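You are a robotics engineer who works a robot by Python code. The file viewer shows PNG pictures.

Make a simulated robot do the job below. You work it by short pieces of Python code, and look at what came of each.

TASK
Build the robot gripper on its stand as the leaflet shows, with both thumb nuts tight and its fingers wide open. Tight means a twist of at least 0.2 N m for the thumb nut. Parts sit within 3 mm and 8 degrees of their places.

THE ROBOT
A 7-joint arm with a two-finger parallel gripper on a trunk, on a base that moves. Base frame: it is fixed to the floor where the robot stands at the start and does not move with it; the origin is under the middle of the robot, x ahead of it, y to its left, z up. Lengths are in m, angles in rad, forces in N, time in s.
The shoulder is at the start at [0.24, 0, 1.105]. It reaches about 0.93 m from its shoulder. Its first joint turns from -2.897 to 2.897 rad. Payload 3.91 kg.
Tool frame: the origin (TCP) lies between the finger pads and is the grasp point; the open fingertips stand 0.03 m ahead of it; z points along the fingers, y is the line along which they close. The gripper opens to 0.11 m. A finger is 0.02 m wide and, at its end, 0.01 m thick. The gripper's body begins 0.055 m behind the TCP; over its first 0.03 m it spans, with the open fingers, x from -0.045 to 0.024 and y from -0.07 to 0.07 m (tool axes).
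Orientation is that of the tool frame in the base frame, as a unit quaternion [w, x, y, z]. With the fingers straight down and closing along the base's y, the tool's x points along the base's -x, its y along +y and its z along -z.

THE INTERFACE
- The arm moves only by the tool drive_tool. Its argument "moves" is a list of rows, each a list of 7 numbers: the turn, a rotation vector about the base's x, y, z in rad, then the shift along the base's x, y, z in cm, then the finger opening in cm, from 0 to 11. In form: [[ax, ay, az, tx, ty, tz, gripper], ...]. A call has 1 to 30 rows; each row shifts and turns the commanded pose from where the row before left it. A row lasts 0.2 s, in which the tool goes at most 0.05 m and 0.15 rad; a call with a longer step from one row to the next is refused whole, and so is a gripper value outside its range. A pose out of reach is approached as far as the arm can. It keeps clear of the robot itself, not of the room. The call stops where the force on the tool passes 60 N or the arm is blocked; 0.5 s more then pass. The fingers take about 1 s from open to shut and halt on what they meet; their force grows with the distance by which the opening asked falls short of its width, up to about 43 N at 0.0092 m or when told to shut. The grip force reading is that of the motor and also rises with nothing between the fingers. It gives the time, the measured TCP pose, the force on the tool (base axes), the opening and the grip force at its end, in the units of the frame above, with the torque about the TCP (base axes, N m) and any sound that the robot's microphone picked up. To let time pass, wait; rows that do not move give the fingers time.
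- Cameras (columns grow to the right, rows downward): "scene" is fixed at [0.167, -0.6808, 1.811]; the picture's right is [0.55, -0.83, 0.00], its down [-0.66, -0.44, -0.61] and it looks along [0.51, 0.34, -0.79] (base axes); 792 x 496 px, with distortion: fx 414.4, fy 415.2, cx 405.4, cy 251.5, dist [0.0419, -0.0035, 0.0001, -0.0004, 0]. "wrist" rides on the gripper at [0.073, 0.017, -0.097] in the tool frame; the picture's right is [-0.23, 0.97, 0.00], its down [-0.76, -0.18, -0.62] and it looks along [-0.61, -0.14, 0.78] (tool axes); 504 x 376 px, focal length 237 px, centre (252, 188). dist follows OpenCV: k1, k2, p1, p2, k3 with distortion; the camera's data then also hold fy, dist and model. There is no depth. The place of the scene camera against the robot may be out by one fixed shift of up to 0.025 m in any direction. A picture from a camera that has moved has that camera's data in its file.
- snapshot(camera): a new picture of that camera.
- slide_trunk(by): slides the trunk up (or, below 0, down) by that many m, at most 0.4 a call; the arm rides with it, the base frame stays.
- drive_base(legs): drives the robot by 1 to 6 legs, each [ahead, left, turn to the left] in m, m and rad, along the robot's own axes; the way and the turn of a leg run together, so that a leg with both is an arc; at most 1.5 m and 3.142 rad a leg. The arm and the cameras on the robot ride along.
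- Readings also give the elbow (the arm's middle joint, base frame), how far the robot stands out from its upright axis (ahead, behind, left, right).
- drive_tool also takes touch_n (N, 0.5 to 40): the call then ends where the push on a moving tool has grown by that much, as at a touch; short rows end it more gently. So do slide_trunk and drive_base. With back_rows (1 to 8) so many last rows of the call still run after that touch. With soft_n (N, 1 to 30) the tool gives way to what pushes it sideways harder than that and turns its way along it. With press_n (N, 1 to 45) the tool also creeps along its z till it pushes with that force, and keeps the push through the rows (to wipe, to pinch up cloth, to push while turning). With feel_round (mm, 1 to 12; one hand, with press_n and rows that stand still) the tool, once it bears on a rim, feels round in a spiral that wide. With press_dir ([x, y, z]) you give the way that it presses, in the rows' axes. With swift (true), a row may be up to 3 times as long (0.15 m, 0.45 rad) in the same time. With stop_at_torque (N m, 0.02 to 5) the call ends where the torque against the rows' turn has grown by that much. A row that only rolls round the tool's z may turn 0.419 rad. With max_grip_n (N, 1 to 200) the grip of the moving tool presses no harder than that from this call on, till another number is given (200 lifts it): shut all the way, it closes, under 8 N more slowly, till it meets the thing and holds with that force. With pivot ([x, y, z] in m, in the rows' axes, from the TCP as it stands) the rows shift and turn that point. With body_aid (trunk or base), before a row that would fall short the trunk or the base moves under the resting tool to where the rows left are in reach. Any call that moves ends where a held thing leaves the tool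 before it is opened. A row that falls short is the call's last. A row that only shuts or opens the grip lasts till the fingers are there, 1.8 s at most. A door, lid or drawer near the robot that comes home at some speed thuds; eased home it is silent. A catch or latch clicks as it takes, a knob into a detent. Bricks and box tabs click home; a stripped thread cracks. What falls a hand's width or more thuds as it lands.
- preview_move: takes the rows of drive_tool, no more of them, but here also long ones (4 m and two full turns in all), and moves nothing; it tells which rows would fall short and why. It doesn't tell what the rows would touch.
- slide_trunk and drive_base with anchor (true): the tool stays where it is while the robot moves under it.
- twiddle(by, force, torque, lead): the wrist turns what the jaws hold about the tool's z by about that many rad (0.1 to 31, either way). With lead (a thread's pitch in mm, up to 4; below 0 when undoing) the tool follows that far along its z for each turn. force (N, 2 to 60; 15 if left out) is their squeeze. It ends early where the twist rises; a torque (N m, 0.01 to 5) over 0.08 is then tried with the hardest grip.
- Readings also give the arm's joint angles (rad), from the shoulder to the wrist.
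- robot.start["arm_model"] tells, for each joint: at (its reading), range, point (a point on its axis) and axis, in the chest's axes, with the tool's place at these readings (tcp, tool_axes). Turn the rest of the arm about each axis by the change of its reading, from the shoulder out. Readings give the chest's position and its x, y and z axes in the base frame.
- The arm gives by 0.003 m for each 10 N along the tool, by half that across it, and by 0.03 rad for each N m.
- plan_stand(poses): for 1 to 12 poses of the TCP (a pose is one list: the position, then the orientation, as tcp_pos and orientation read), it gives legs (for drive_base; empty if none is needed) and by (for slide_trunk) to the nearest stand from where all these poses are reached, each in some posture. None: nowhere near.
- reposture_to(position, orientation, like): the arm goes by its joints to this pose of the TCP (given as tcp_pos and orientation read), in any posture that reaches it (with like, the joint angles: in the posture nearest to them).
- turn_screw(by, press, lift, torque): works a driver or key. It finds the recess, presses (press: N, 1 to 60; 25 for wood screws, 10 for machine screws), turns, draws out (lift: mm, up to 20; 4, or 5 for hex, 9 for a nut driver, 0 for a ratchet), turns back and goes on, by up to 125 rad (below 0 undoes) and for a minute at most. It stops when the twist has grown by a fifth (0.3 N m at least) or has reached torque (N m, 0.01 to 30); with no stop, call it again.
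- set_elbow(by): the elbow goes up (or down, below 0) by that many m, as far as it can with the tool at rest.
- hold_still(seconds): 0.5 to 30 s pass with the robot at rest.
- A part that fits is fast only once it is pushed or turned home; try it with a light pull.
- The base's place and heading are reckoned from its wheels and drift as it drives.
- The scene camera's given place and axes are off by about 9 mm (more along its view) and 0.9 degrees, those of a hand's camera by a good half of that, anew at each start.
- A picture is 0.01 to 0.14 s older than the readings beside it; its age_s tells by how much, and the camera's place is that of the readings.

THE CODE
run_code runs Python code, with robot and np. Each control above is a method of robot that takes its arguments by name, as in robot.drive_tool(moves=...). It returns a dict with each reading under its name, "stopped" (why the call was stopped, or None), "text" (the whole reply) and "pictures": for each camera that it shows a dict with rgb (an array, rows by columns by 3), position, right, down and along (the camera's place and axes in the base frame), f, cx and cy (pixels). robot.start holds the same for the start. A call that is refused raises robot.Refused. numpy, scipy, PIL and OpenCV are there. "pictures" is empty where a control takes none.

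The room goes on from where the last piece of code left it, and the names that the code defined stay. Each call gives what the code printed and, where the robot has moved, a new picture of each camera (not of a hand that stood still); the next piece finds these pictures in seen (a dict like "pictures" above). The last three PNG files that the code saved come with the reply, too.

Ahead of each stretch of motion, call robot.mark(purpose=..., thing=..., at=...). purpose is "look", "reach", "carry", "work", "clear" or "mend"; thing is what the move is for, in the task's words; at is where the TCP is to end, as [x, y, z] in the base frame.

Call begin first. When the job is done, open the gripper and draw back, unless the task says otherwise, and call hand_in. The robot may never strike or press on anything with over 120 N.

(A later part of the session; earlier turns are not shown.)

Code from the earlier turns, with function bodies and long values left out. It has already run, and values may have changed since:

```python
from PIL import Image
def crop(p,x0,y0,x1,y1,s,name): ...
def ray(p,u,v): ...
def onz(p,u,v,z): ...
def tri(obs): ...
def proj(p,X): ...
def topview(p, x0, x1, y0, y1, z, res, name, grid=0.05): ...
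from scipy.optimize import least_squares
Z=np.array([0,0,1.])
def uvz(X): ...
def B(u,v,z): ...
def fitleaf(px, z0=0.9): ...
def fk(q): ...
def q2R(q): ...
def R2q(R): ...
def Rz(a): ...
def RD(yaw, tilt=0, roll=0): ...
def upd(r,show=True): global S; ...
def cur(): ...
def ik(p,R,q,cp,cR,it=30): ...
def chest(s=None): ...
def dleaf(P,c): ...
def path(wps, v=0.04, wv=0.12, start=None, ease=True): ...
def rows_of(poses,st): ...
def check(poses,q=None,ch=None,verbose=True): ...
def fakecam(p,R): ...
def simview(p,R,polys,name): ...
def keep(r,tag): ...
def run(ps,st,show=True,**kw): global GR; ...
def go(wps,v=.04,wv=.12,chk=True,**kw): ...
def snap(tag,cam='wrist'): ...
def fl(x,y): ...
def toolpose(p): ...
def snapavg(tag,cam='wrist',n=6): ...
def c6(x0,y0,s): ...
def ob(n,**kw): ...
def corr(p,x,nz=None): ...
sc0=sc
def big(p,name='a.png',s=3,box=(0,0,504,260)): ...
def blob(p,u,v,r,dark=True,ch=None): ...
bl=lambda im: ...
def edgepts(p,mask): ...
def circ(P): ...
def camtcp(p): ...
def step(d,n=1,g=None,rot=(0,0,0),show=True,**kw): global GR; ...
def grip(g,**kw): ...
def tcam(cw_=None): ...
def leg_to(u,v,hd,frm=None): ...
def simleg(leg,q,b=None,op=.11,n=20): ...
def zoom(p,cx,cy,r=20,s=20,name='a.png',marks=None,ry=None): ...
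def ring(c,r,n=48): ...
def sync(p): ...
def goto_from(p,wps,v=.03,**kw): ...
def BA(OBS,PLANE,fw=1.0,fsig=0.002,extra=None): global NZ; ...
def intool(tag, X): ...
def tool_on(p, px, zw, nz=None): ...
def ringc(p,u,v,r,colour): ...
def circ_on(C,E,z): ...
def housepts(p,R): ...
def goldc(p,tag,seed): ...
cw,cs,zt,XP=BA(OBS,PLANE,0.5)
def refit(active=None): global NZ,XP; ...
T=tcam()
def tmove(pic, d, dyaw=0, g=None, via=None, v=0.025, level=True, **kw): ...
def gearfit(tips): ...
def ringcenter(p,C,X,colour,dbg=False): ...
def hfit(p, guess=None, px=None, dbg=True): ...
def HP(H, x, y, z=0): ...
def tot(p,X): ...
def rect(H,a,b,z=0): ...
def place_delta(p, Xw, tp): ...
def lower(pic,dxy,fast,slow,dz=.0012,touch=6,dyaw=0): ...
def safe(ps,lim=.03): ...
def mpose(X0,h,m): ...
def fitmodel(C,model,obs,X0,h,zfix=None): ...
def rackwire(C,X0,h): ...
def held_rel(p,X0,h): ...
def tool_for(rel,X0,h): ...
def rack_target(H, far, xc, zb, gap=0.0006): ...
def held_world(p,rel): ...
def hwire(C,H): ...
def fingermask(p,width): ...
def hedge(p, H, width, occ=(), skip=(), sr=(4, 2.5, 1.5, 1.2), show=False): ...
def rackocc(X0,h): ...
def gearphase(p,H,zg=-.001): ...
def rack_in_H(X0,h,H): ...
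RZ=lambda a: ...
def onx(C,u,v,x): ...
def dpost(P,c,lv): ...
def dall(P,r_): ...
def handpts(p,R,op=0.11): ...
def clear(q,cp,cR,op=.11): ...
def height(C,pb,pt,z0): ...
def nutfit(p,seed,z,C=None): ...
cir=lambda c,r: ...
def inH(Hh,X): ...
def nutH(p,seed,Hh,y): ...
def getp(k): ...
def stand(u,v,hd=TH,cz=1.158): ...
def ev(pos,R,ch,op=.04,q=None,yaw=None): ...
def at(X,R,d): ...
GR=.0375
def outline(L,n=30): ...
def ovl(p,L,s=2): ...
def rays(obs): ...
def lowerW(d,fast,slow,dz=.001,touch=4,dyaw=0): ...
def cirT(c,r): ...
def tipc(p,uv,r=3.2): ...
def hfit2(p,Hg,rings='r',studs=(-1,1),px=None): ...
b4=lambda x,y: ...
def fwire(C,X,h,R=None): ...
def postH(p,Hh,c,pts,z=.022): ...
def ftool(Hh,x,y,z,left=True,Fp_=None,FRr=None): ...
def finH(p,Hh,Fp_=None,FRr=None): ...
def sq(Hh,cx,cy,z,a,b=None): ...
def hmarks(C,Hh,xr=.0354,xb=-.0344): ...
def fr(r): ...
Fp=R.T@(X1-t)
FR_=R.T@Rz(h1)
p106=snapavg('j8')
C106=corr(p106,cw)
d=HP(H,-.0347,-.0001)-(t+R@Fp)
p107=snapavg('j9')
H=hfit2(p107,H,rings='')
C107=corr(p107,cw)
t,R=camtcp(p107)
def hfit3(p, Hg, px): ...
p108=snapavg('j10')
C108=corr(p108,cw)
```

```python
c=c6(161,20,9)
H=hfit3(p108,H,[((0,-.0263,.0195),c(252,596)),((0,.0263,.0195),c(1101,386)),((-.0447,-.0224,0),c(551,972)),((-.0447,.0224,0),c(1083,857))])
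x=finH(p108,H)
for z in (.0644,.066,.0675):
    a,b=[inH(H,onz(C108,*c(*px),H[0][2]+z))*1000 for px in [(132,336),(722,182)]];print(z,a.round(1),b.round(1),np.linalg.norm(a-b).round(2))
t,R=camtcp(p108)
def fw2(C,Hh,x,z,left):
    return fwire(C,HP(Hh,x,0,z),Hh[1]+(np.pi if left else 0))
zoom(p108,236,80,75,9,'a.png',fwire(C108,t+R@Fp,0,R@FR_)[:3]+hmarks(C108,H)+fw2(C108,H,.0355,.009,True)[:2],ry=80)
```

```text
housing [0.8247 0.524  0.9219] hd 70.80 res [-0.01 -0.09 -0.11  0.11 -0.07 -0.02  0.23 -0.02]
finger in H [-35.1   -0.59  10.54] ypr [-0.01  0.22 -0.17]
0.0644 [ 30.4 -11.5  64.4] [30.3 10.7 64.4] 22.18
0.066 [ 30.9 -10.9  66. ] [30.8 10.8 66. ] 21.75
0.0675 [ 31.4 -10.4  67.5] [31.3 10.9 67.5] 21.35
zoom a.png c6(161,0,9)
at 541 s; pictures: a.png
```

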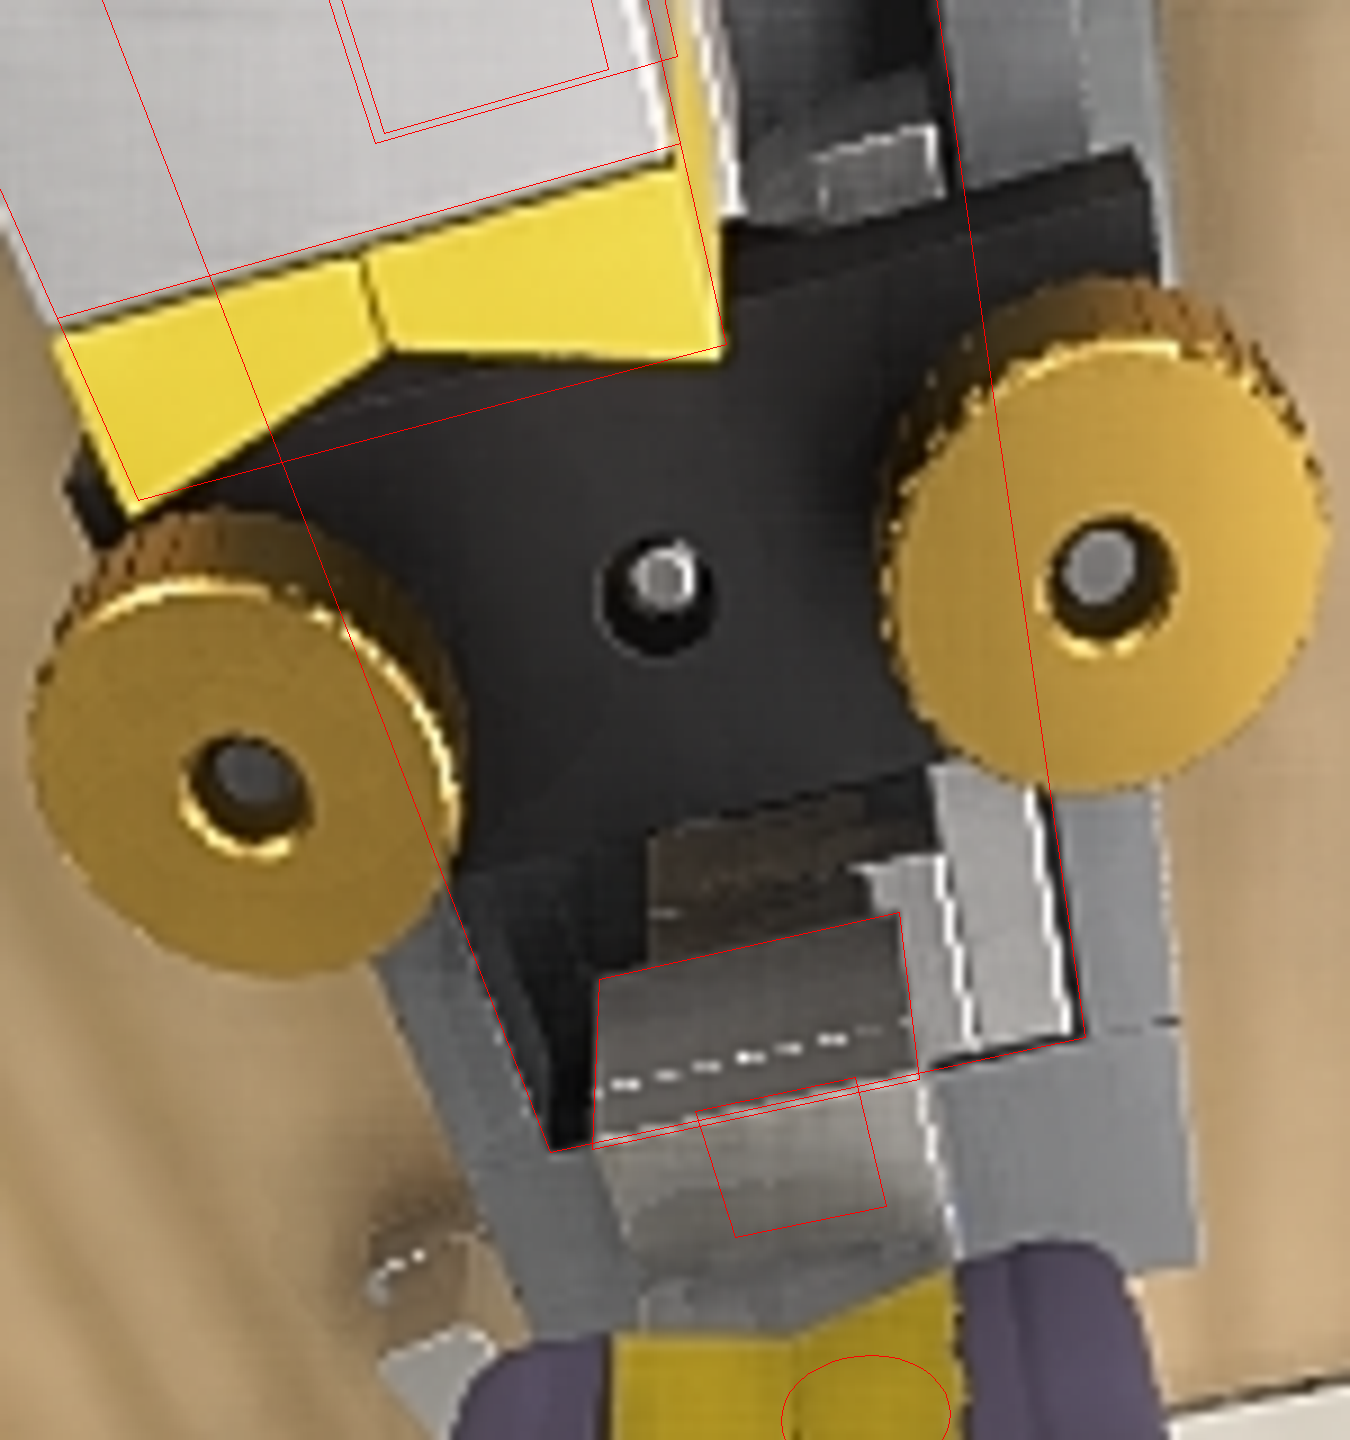

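```python
r=upd(robot.drive_tool(moves=[[0,0,0,0,0,.05,GR*100]]*5+[[0,0,0,0,0,0,GR*100]]*2,touch_n=3));fr(r)
ex=-np.array([np.cos(H[1]),np.sin(H[1]),0])
if r['stopped']:
    rows=[[0,0,0,ex[0]*.05,ex[1]*.05,-.01 if i<3 else 0,GR*100] for i in range(8)]
    r=upd(robot.drive_tool(moves=[[float(a) for a in x] for x in rows],touch_n=3));fr(r)
p109=snapavg('j11');C109=corr(p109,cw)
zoom(p109,236,80,75,9,'a.png',None,ry=80)
```

```text
tcp [0.94   0.1888 0.9933] uv [0.8239 0.4903 0.9933] F [0.4, 0.2, -2.1] M [-0.01, -0.01, 0.01] w 0.021 gf 42.7 stop None t 542.7
['mean force: [0.08, 0.22, -2.56]']
zoom a.png c6(161,0,9)
at 543 s; pictures: scene, wrist, a.png
```

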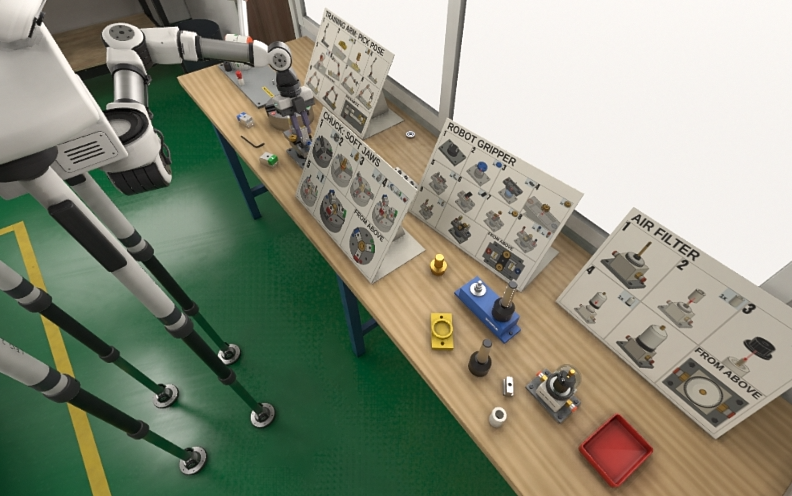

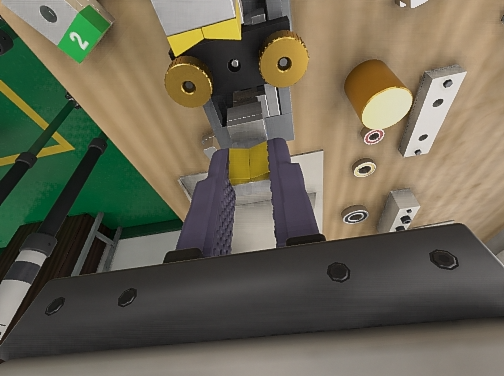

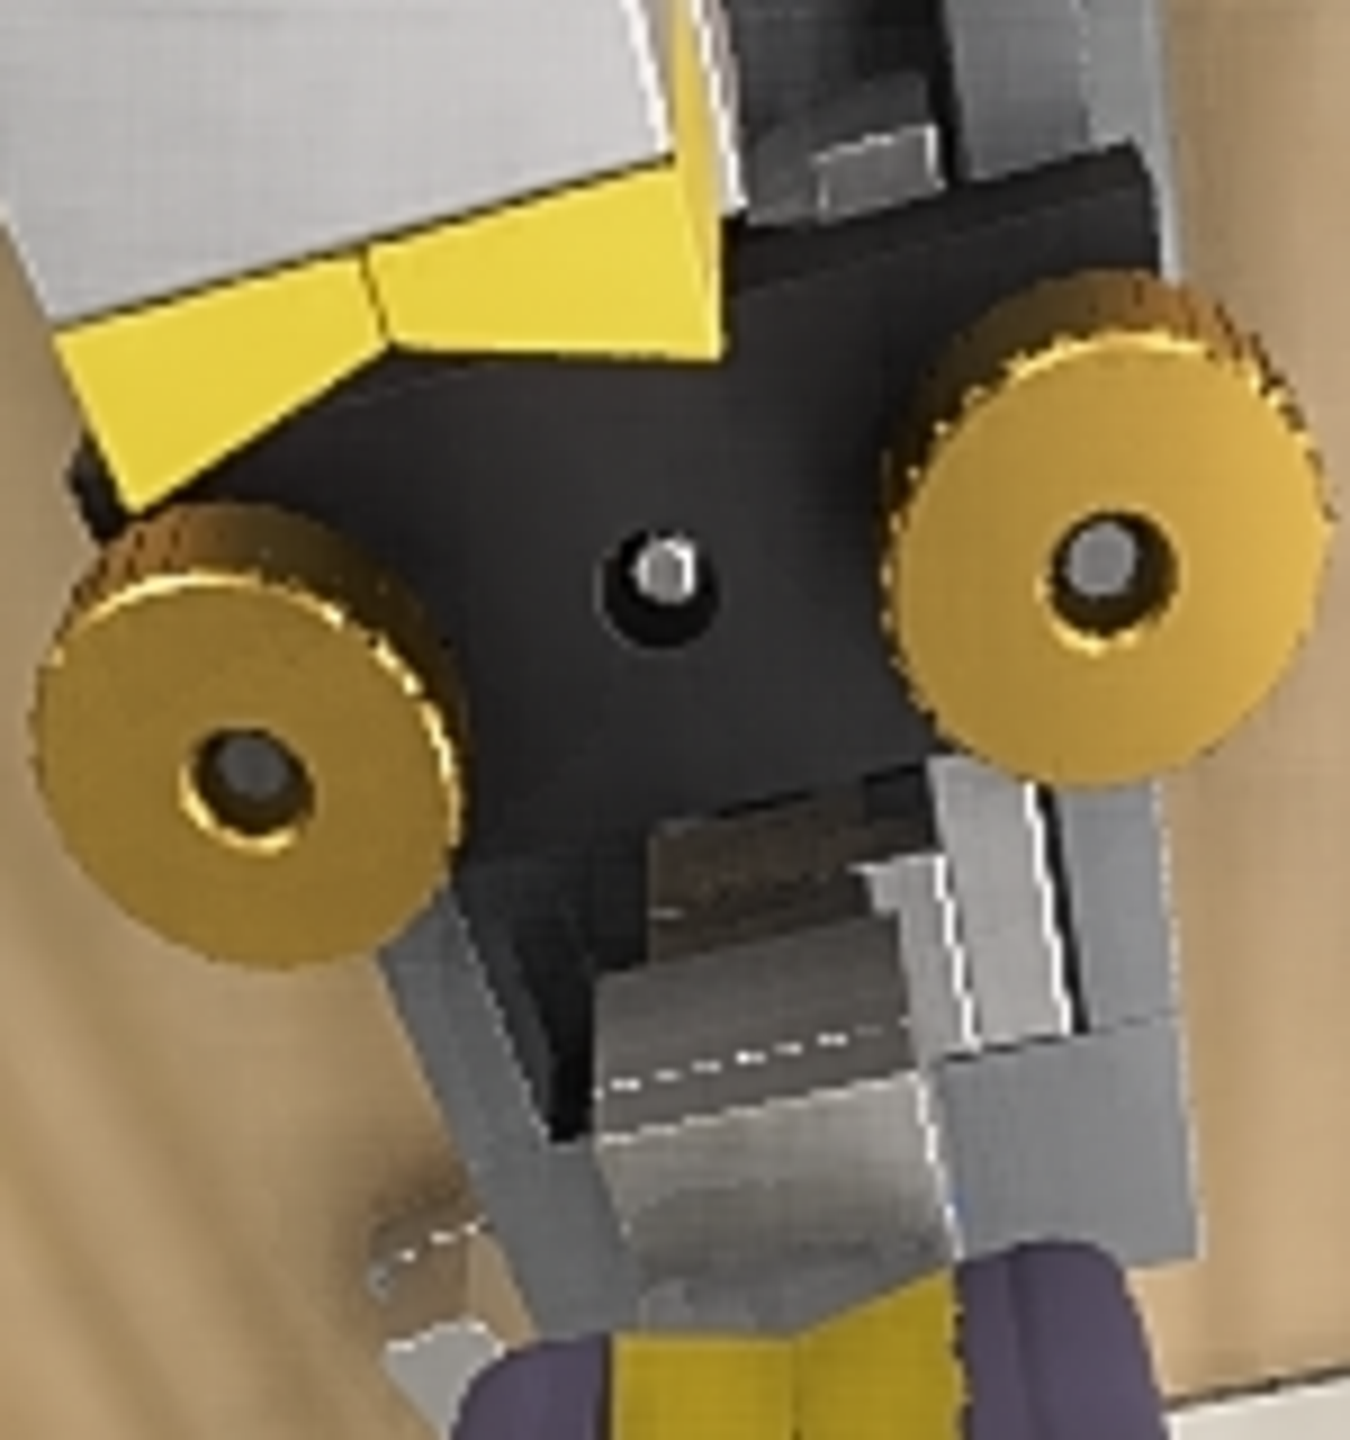

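```python
r=step([0,0,-.0015],2)
rows=[[0,0,0,ex[0]*.05,ex[1]*.05,0,GR*100] for i in range(8)]
r=upd(robot.drive_tool(moves=[[float(a) for a in x] for x in rows],touch_n=3));fr(r)
p110=snapavg('j12');C110=corr(p110,cw)
zoom(p110,236,80,75,9,'a.png',None,ry=80)
```

```text
tcp [0.94   0.1887 0.993 ] uv [0.824  0.4902 0.993 ] F [-0.4, 0.5, -1.0] M [0.03, 0.03, -0.01] w 0.021 gf 43.4 stop None t 543.4
tcp [0.94   0.1865 0.9915] uv [0.8247 0.4881 0.9915] F [0.3, 0.0, -0.9] M [0.02, -0.03, 0.0] w 0.021 gf 42.7 stop stopped in row 7: the force on the tool changed by as much as was asked; the commanded pose now lies on the row's line, as far along as the tool got t 545.2
[]
zoom a.png c6(161,0,9)
at 545 s; pictures: scene, wrist, a.png
```

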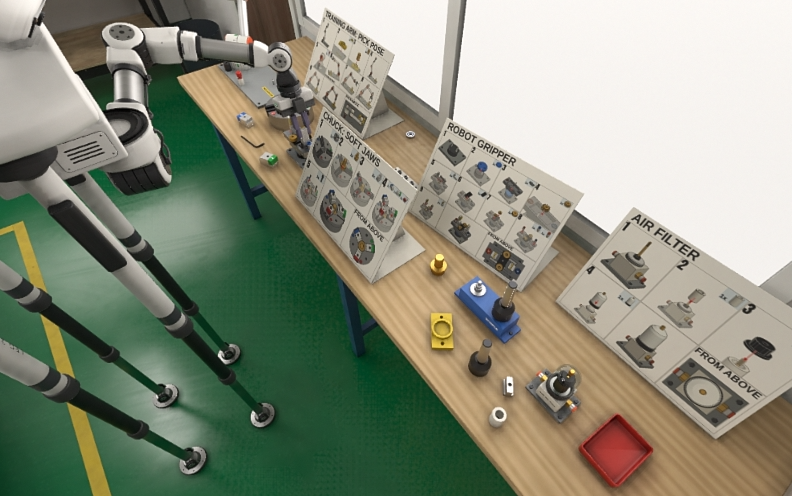

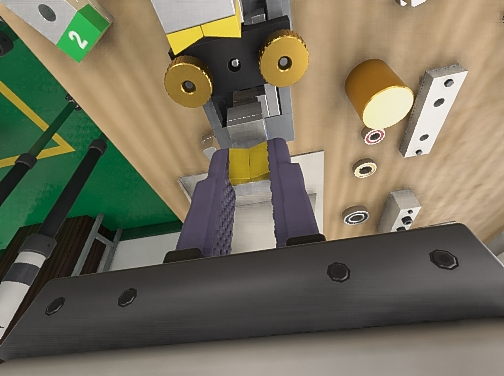

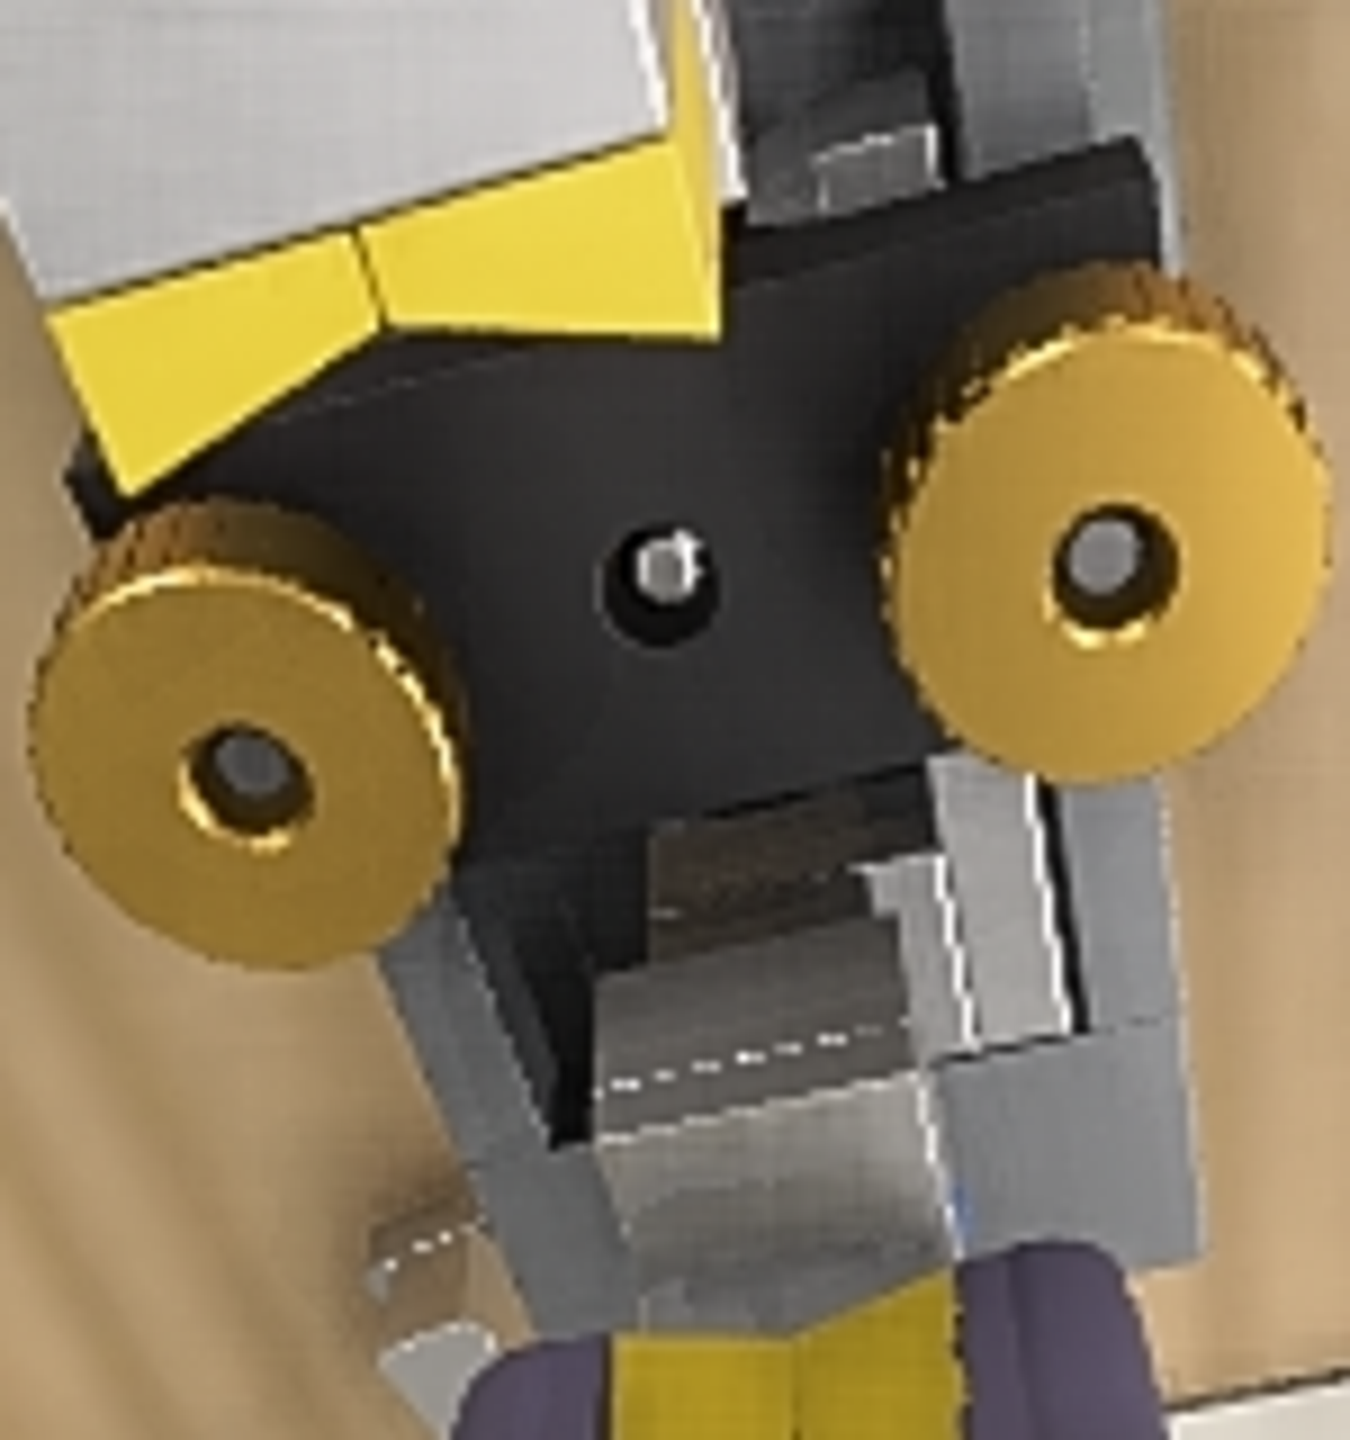

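```python
t,R=cur()
def camat(tp,Rt):
    q=dict(T);M=Rt@np.array([T['right'],T['down'],T['along']]).T;q.update(position=tp+Rt@T['position'],right=M[:,0],down=M[:,1],along=M[:,2]);return q
pts=np.array([HP(H,x,y,z) for x in(-.075,.075) for y in(-.04,.04) for z in(-.03,.0)]+[HP(H,x,0,.066) for x in(-.046,.046)])
for pos,yaw,tl in [((.72,.44,1.09),250,0),((.71,.45,1.08),240,-5),((.72,.45,1.10),240,-10),((.72,.47,1.10),225,-15),((.72,.47,1.09),235,-15)]:
    uv=proj(camat(B(*pos),RD(yaw,tl)),pts);print(pos,yaw,tl,uv.min(0).round(),uv.max(0).round());check([(B(*pos),RD(yaw,tl),.06)])
```

```text
(0.72, 0.44, 1.09) 250 0 [ 287. -254.] [434.  66.]
1 rows; clear {'upper': (0.394, 'chuck'), 'elbow': (0.492, 'chuck'), 'fore': (0.191, 'chuck'), 'wrist': (0.122, 'chuck'), 'hand': (0.074, 'chuck')} ikerr 0.0001 lim 0.02 q [-1.51  2.15  1.45  2.21  1.03  1.33 -2.22] elbow uv [0.42 0.63 1.36]
(0.71, 0.45, 1.08) 240 -5 [ 268. -234.] [412.  78.]
1 rows; clear {'upper': (0.394, 'chuck'), 'elbow': (0.497, 'chuck'), 'fore': (0.189, 'chuck'), 'wrist': (0.126, 'chuck'), 'hand': (0.082, 'chuck')} ikerr 0.0001 lim 0.00 q [-1.53  2.16  1.46  2.26  1.11  1.33 -2.09] elbow uv [0.42 0.63 1.37]
(0.72, 0.45, 1.1) 240 -10 [ 260. -144.] [388.  93.]
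1 rows; clear {'upper': (0.394, 'chuck'), 'elbow': (0.487, 'chuck'), 'fore': (0.194, 'chuck'), 'wrist': (0.125, 'chuck'), 'hand': (0.081, 'chuck')} ikerr 0.0001 lim 0.00 q [-1.48  2.16  1.41  2.24  1.15  1.42 -2.14] elbow uv [0.43 0.63 1.37]
(0.72, 0.47, 1.1) 225 -15 [233. -96.] [384. 109.]
1 rows; clear {'upper': (0.394, 'chuck'), 'elbow': (0.502, 'chuck'), 'fore': (0.203, 'chuck'), 'wrist': (0.136, 'chuck'), 'hand': (0.097, 'chuck')} ikerr 0.0001 lim 0.00 q [-1.55  2.16  1.39  2.28  1.26  1.39 -1.89] elbow uv [0.41 0.63 1.37]
(0.72, 0.47, 1.09) 235 -15 [258. -91.] [394. 120.]
1 rows; clear {'upper': (0.394, 'chuck'), 'elbow': (0.492, 'chuck'), 'fore': (0.189, 'chuck'), 'wrist': (0.127, 'chuck'), 'hand': (0.082, 'chuck')} ikerr 0.0001 lim 0.00 q [-1.5   2.16  1.43  2.27  1.26  1.41 -2.08] elbow uv [0.42 0.63 1.37]
at 545 s; pictures: none, as the robot has not moved
```

```python
res=[]
for u in (.72,.75,.78):
  for v in (.50,.53,.56,.59):
    for z in (1.07,1.10):
      for yaw in (250,235,220):
        for tl in (10,0,-10):
            uv=proj(camat(B(u,v,z),RD(yaw,tl)),pts);lo,hi=uv.min(0),uv.max(0)
            if lo[1]>2 and hi[0]<500 and lo[0]>2 and (hi[1]<135 or (lo[0]>335 and hi[1]<215)): res.append((abs(yaw-250)/100+abs(tl-12)/60+np.linalg.norm(B(u,v,z)-t)*3,u,v,z,yaw,tl,lo.round(),hi.round()))
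for x in sorted(res,key=lambda a:a[0])[:8]: print(x)
for pos,yaw,tl in [((.74,.56,1.10),250,0),((.74,.54,1.10),240,-5),((.76,.56,1.12),250,0),((.70,.56,1.10),250,0)]:
    uv=proj(camat(B(*pos),RD(yaw,tl)),pts);print(pos,yaw,tl,uv.min(0).round(),uv.max(0).round())
```

```text
(0.74, 0.56, 1.1) 250 0 [284.  11.] [373. 167.]
(0.74, 0.54, 1.1) 240 -5 [272. -19.] [380. 155.]
(0.76, 0.56, 1.12) 250 0 [265.  15.] [345. 161.]
(0.7, 0.56, 1.1) 250 0 [322.  -1.] [420. 159.]
at 545 s; pictures: none, as the robot has not moved
```

```python
end=B(.70,.565,1.095)
robot.mark(purpose='clear',thing='second finger',at=[float(a) for a in end])
r=grip(.038)
t,R=cur()
wps=[(t-R[:,2]*.012+Z*.03,R,.04),(B(.785,.515,1.075),RD(250,6),.045),(end,RD(250,0),.05)]
ps,s0=path(wps,.03);ps.append(ps[-1]);check(ps);print(robot.preview_move(moves=rows_of(ps,s0))['text'])
r=run(ps,s0)
p111=snapavg('end1');big(p111,box=(280,0,460,190),s=7)
```

```text
tcp [0.94   0.1865 0.9915] uv [0.8247 0.4881 0.9915] F [0.6, -0.3, 0.1] M [0.0, -0.03, -0.02] w 0.0382 gf 0.1 stop None t 546.0
9 rows; clear {'upper': (0.39, 'chuck'), 'elbow': (0.393, 'chuckbody'), 'fore': (0.144, 'chuck'), 'wrist': (0.09, 'chuck'), 'hand': (0.087, 'chuck')} ikerr 0.0000 lim 0.10 q [-1.73  2.06  1.46  2.09  1.09  1.42 -1.89] elbow uv [0.35 0.65 1.34]
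every row is in reach
tcp [0.8464 0.3023 1.0964] uv [0.6979 0.5663 1.0964] F [0.5, 0.8, -0.4] M [0.01, 0.01, 0.0] w 0.0497 gf 0.1 stop None t 548.0
at 548 s; pictures: scene, wrist, a.png
```

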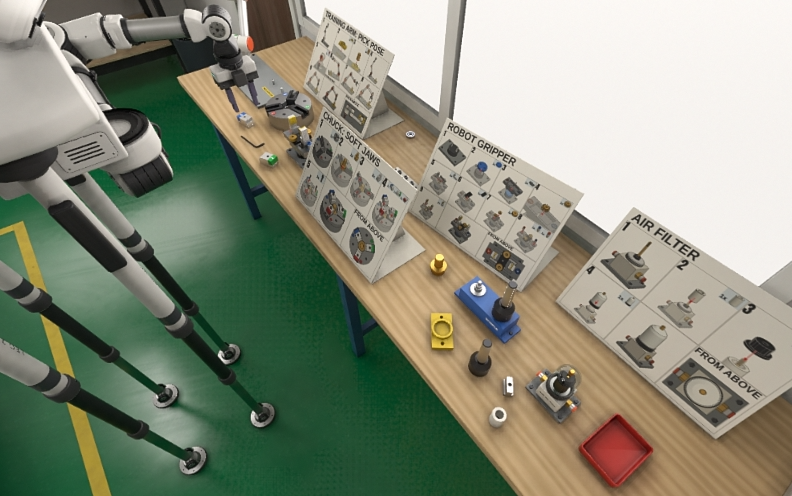

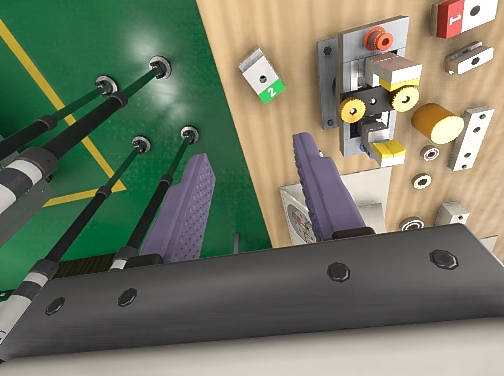

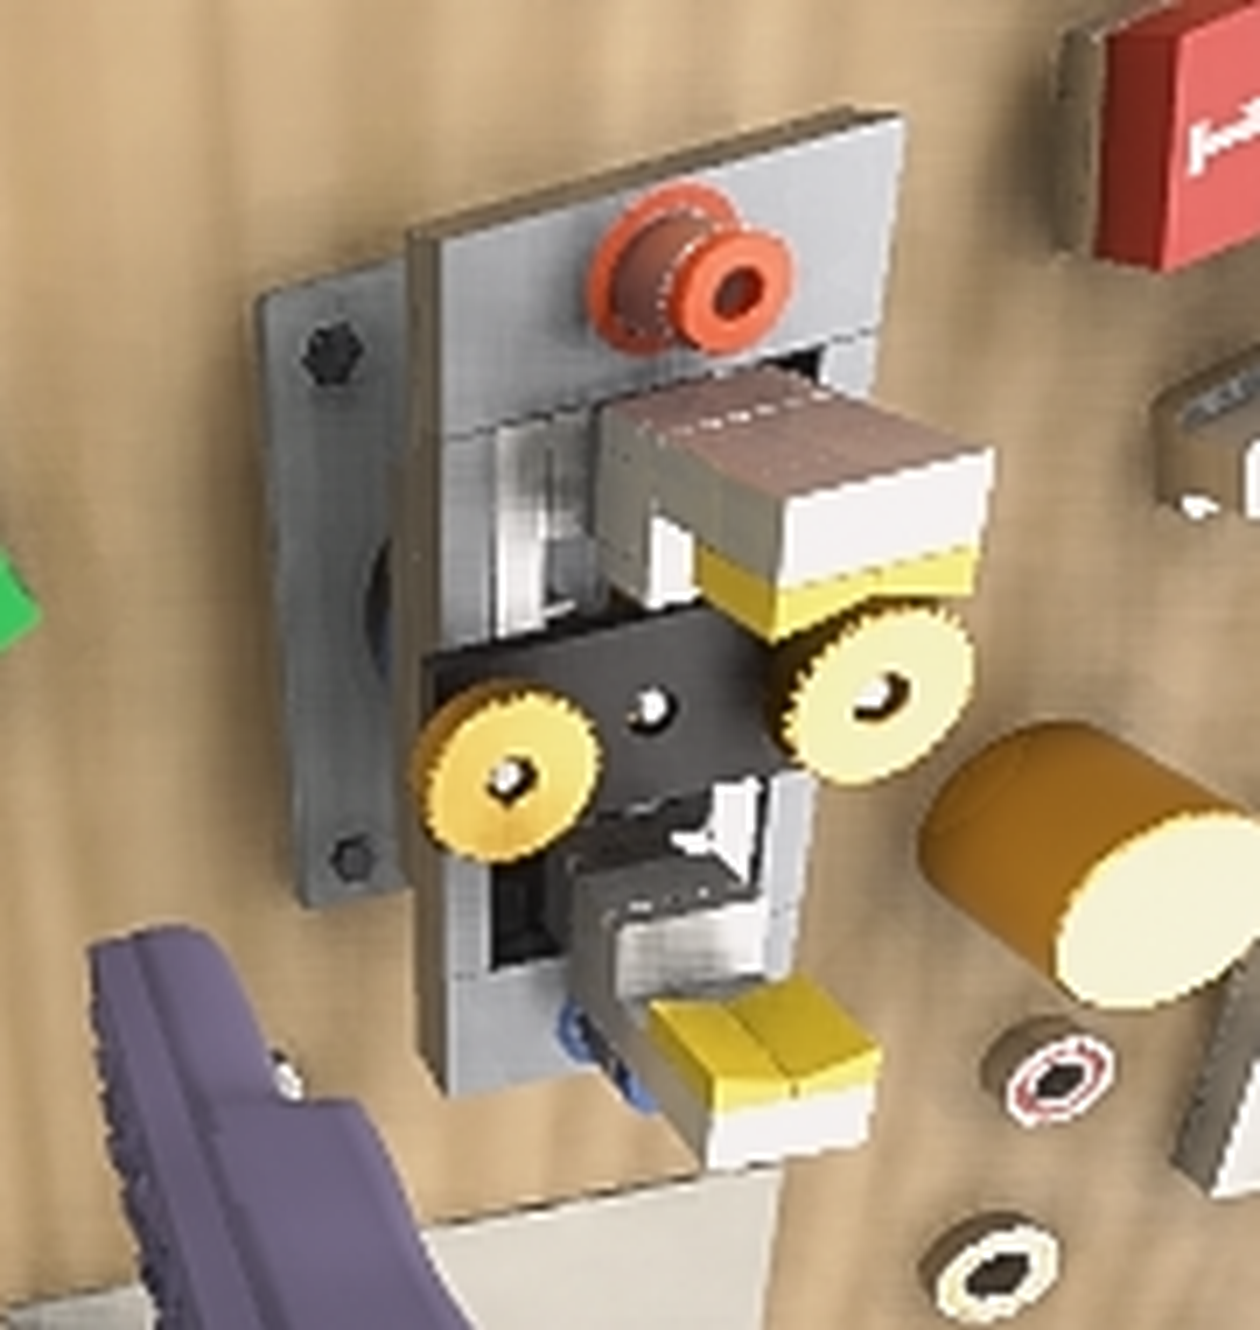

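```python
c=c6(280,0,7);C111=corr(p111,cw)
H=hfit3(p111,H,[((0,-.0263,.021),c(513,780)),((0,.0263,.021),c(881,696)),((.0596,0,.023),c(737,291)),((-.0447,-.0224,0),c(490,972)),((.0447,0.0224,0),c(826,345))])
zoom(p111,370,95,70,7,'a.png',fw2(C111,H,.0357,.01,True)[:2]+fw2(C111,H,-.0357,.01,False)[:3]+hmarks(C111,H)[3:],ry=90)
for nm,px in [('L',(786,505)),('L',(995,447)),('R',(712,1170)),('R',(870,1140))]: print(nm,(inH(H,onz(C111,*c(*px),H[0][2]+.0654))*1000).round(1))
sc=snapavg('scend','scene');A=np.vstack([sc0['rgb'][:, 150:],sc['rgb'][:, 150:]]);Image.fromarray(A).resize((int(A.shape[1]*1.5),int(A.shape[0]*1.5)),Image.BICUBIC).save('b.png')
```

```text
housing [0.8246 0.5239 0.9205] hd 71.04 res [-0.15  0.11 -0.09  0.14  0.27  0.04  0.2  -0.11 -0.23 -0.2 ]
zoom a.png c6(300,5,7)
L [ 46.2 -11.2  65.4]
L [47.  10.6 65.4]
R [-46.5 -11.2  65.4]
R [-46.5  10.6  65.4]
at 548 s; pictures: a.png, b.png
```

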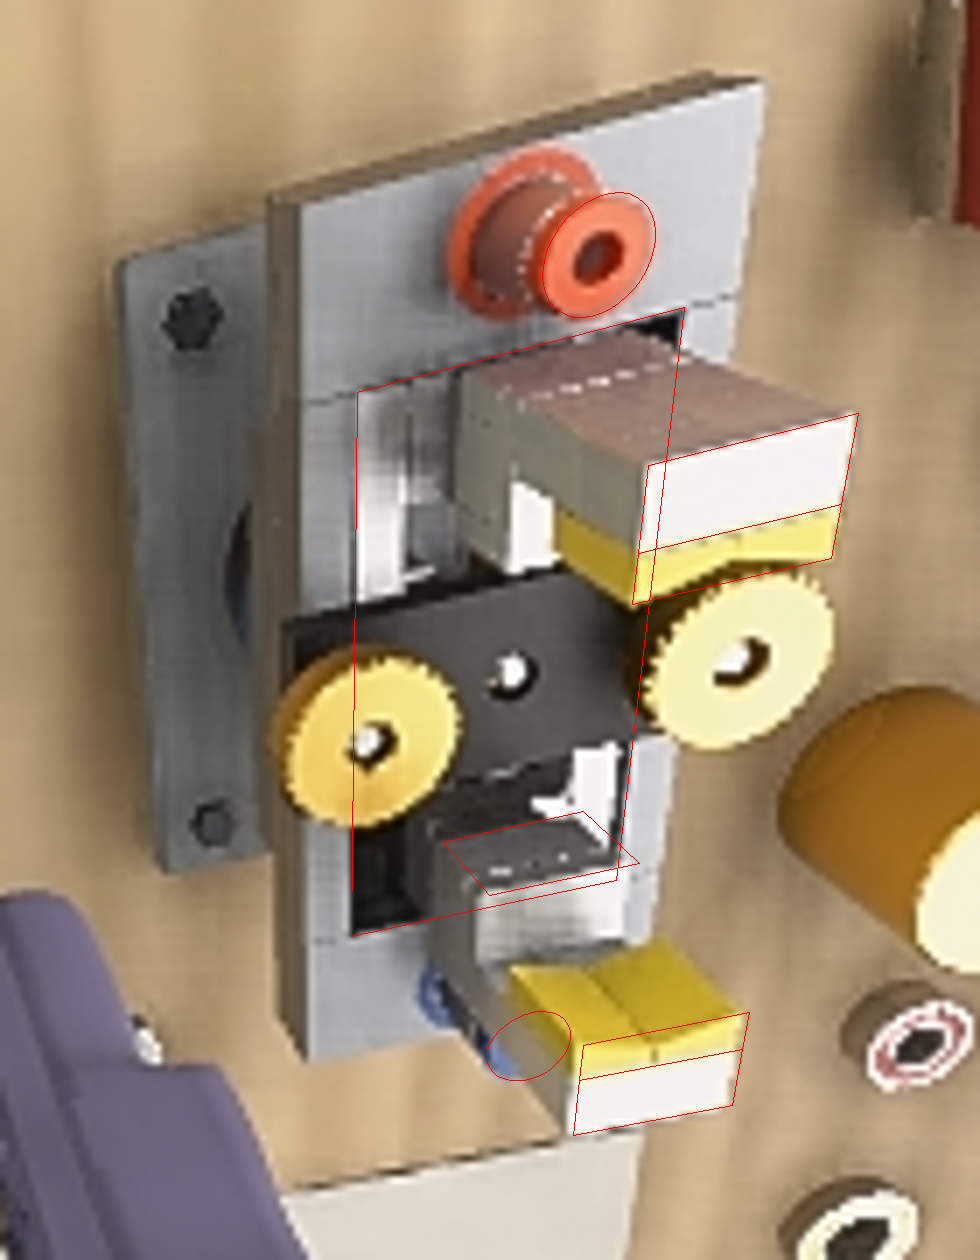

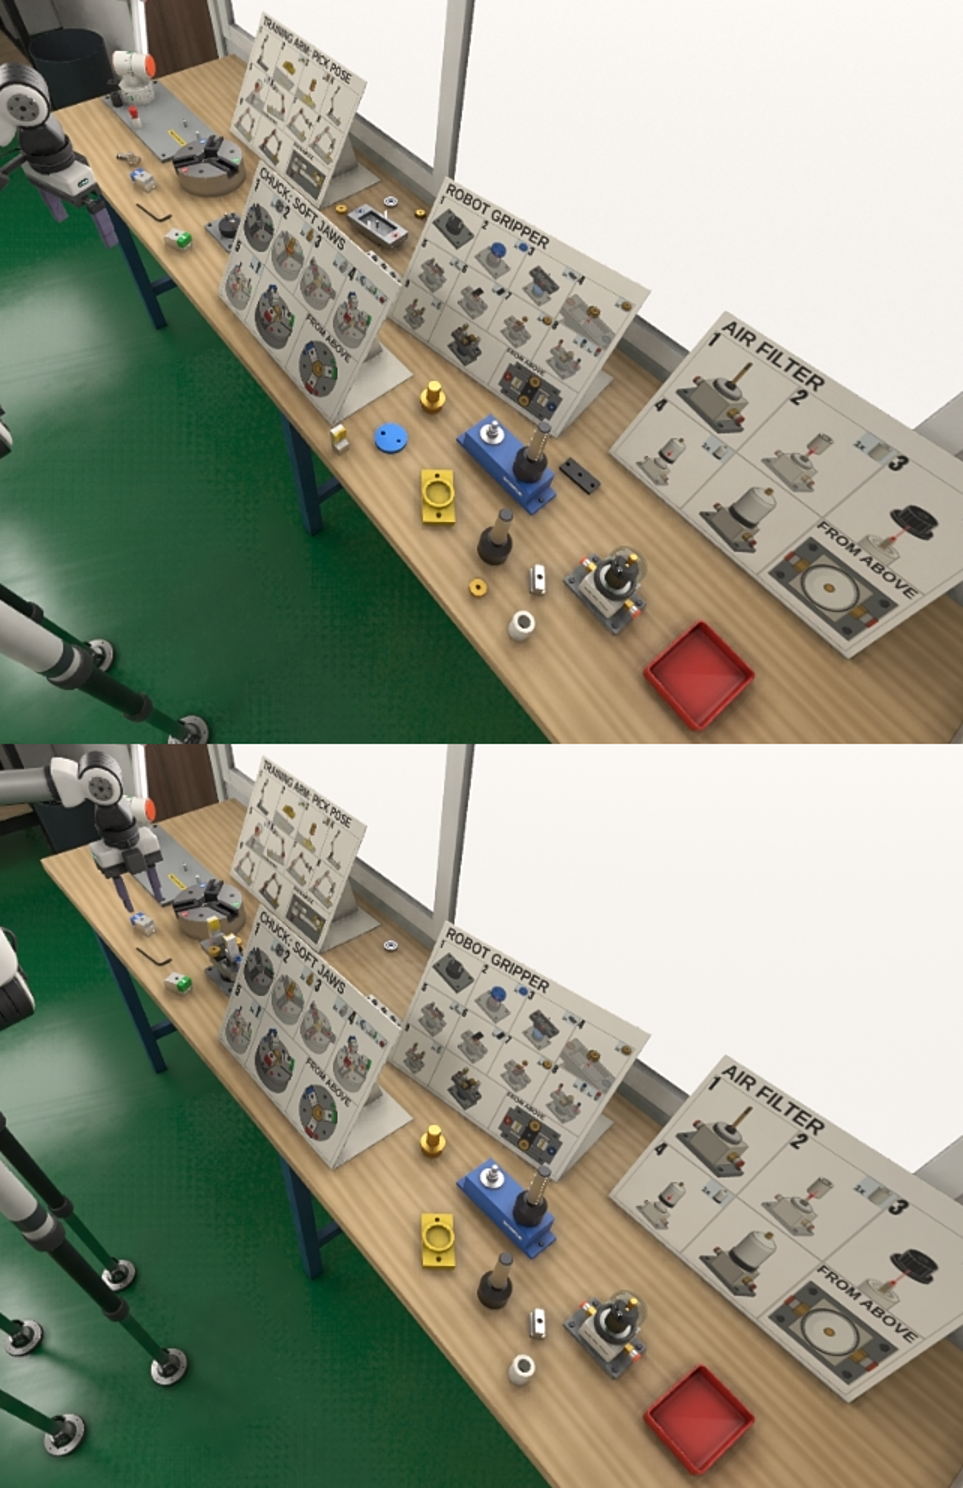

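Request:
hand_in()

```text
Handed in.
```

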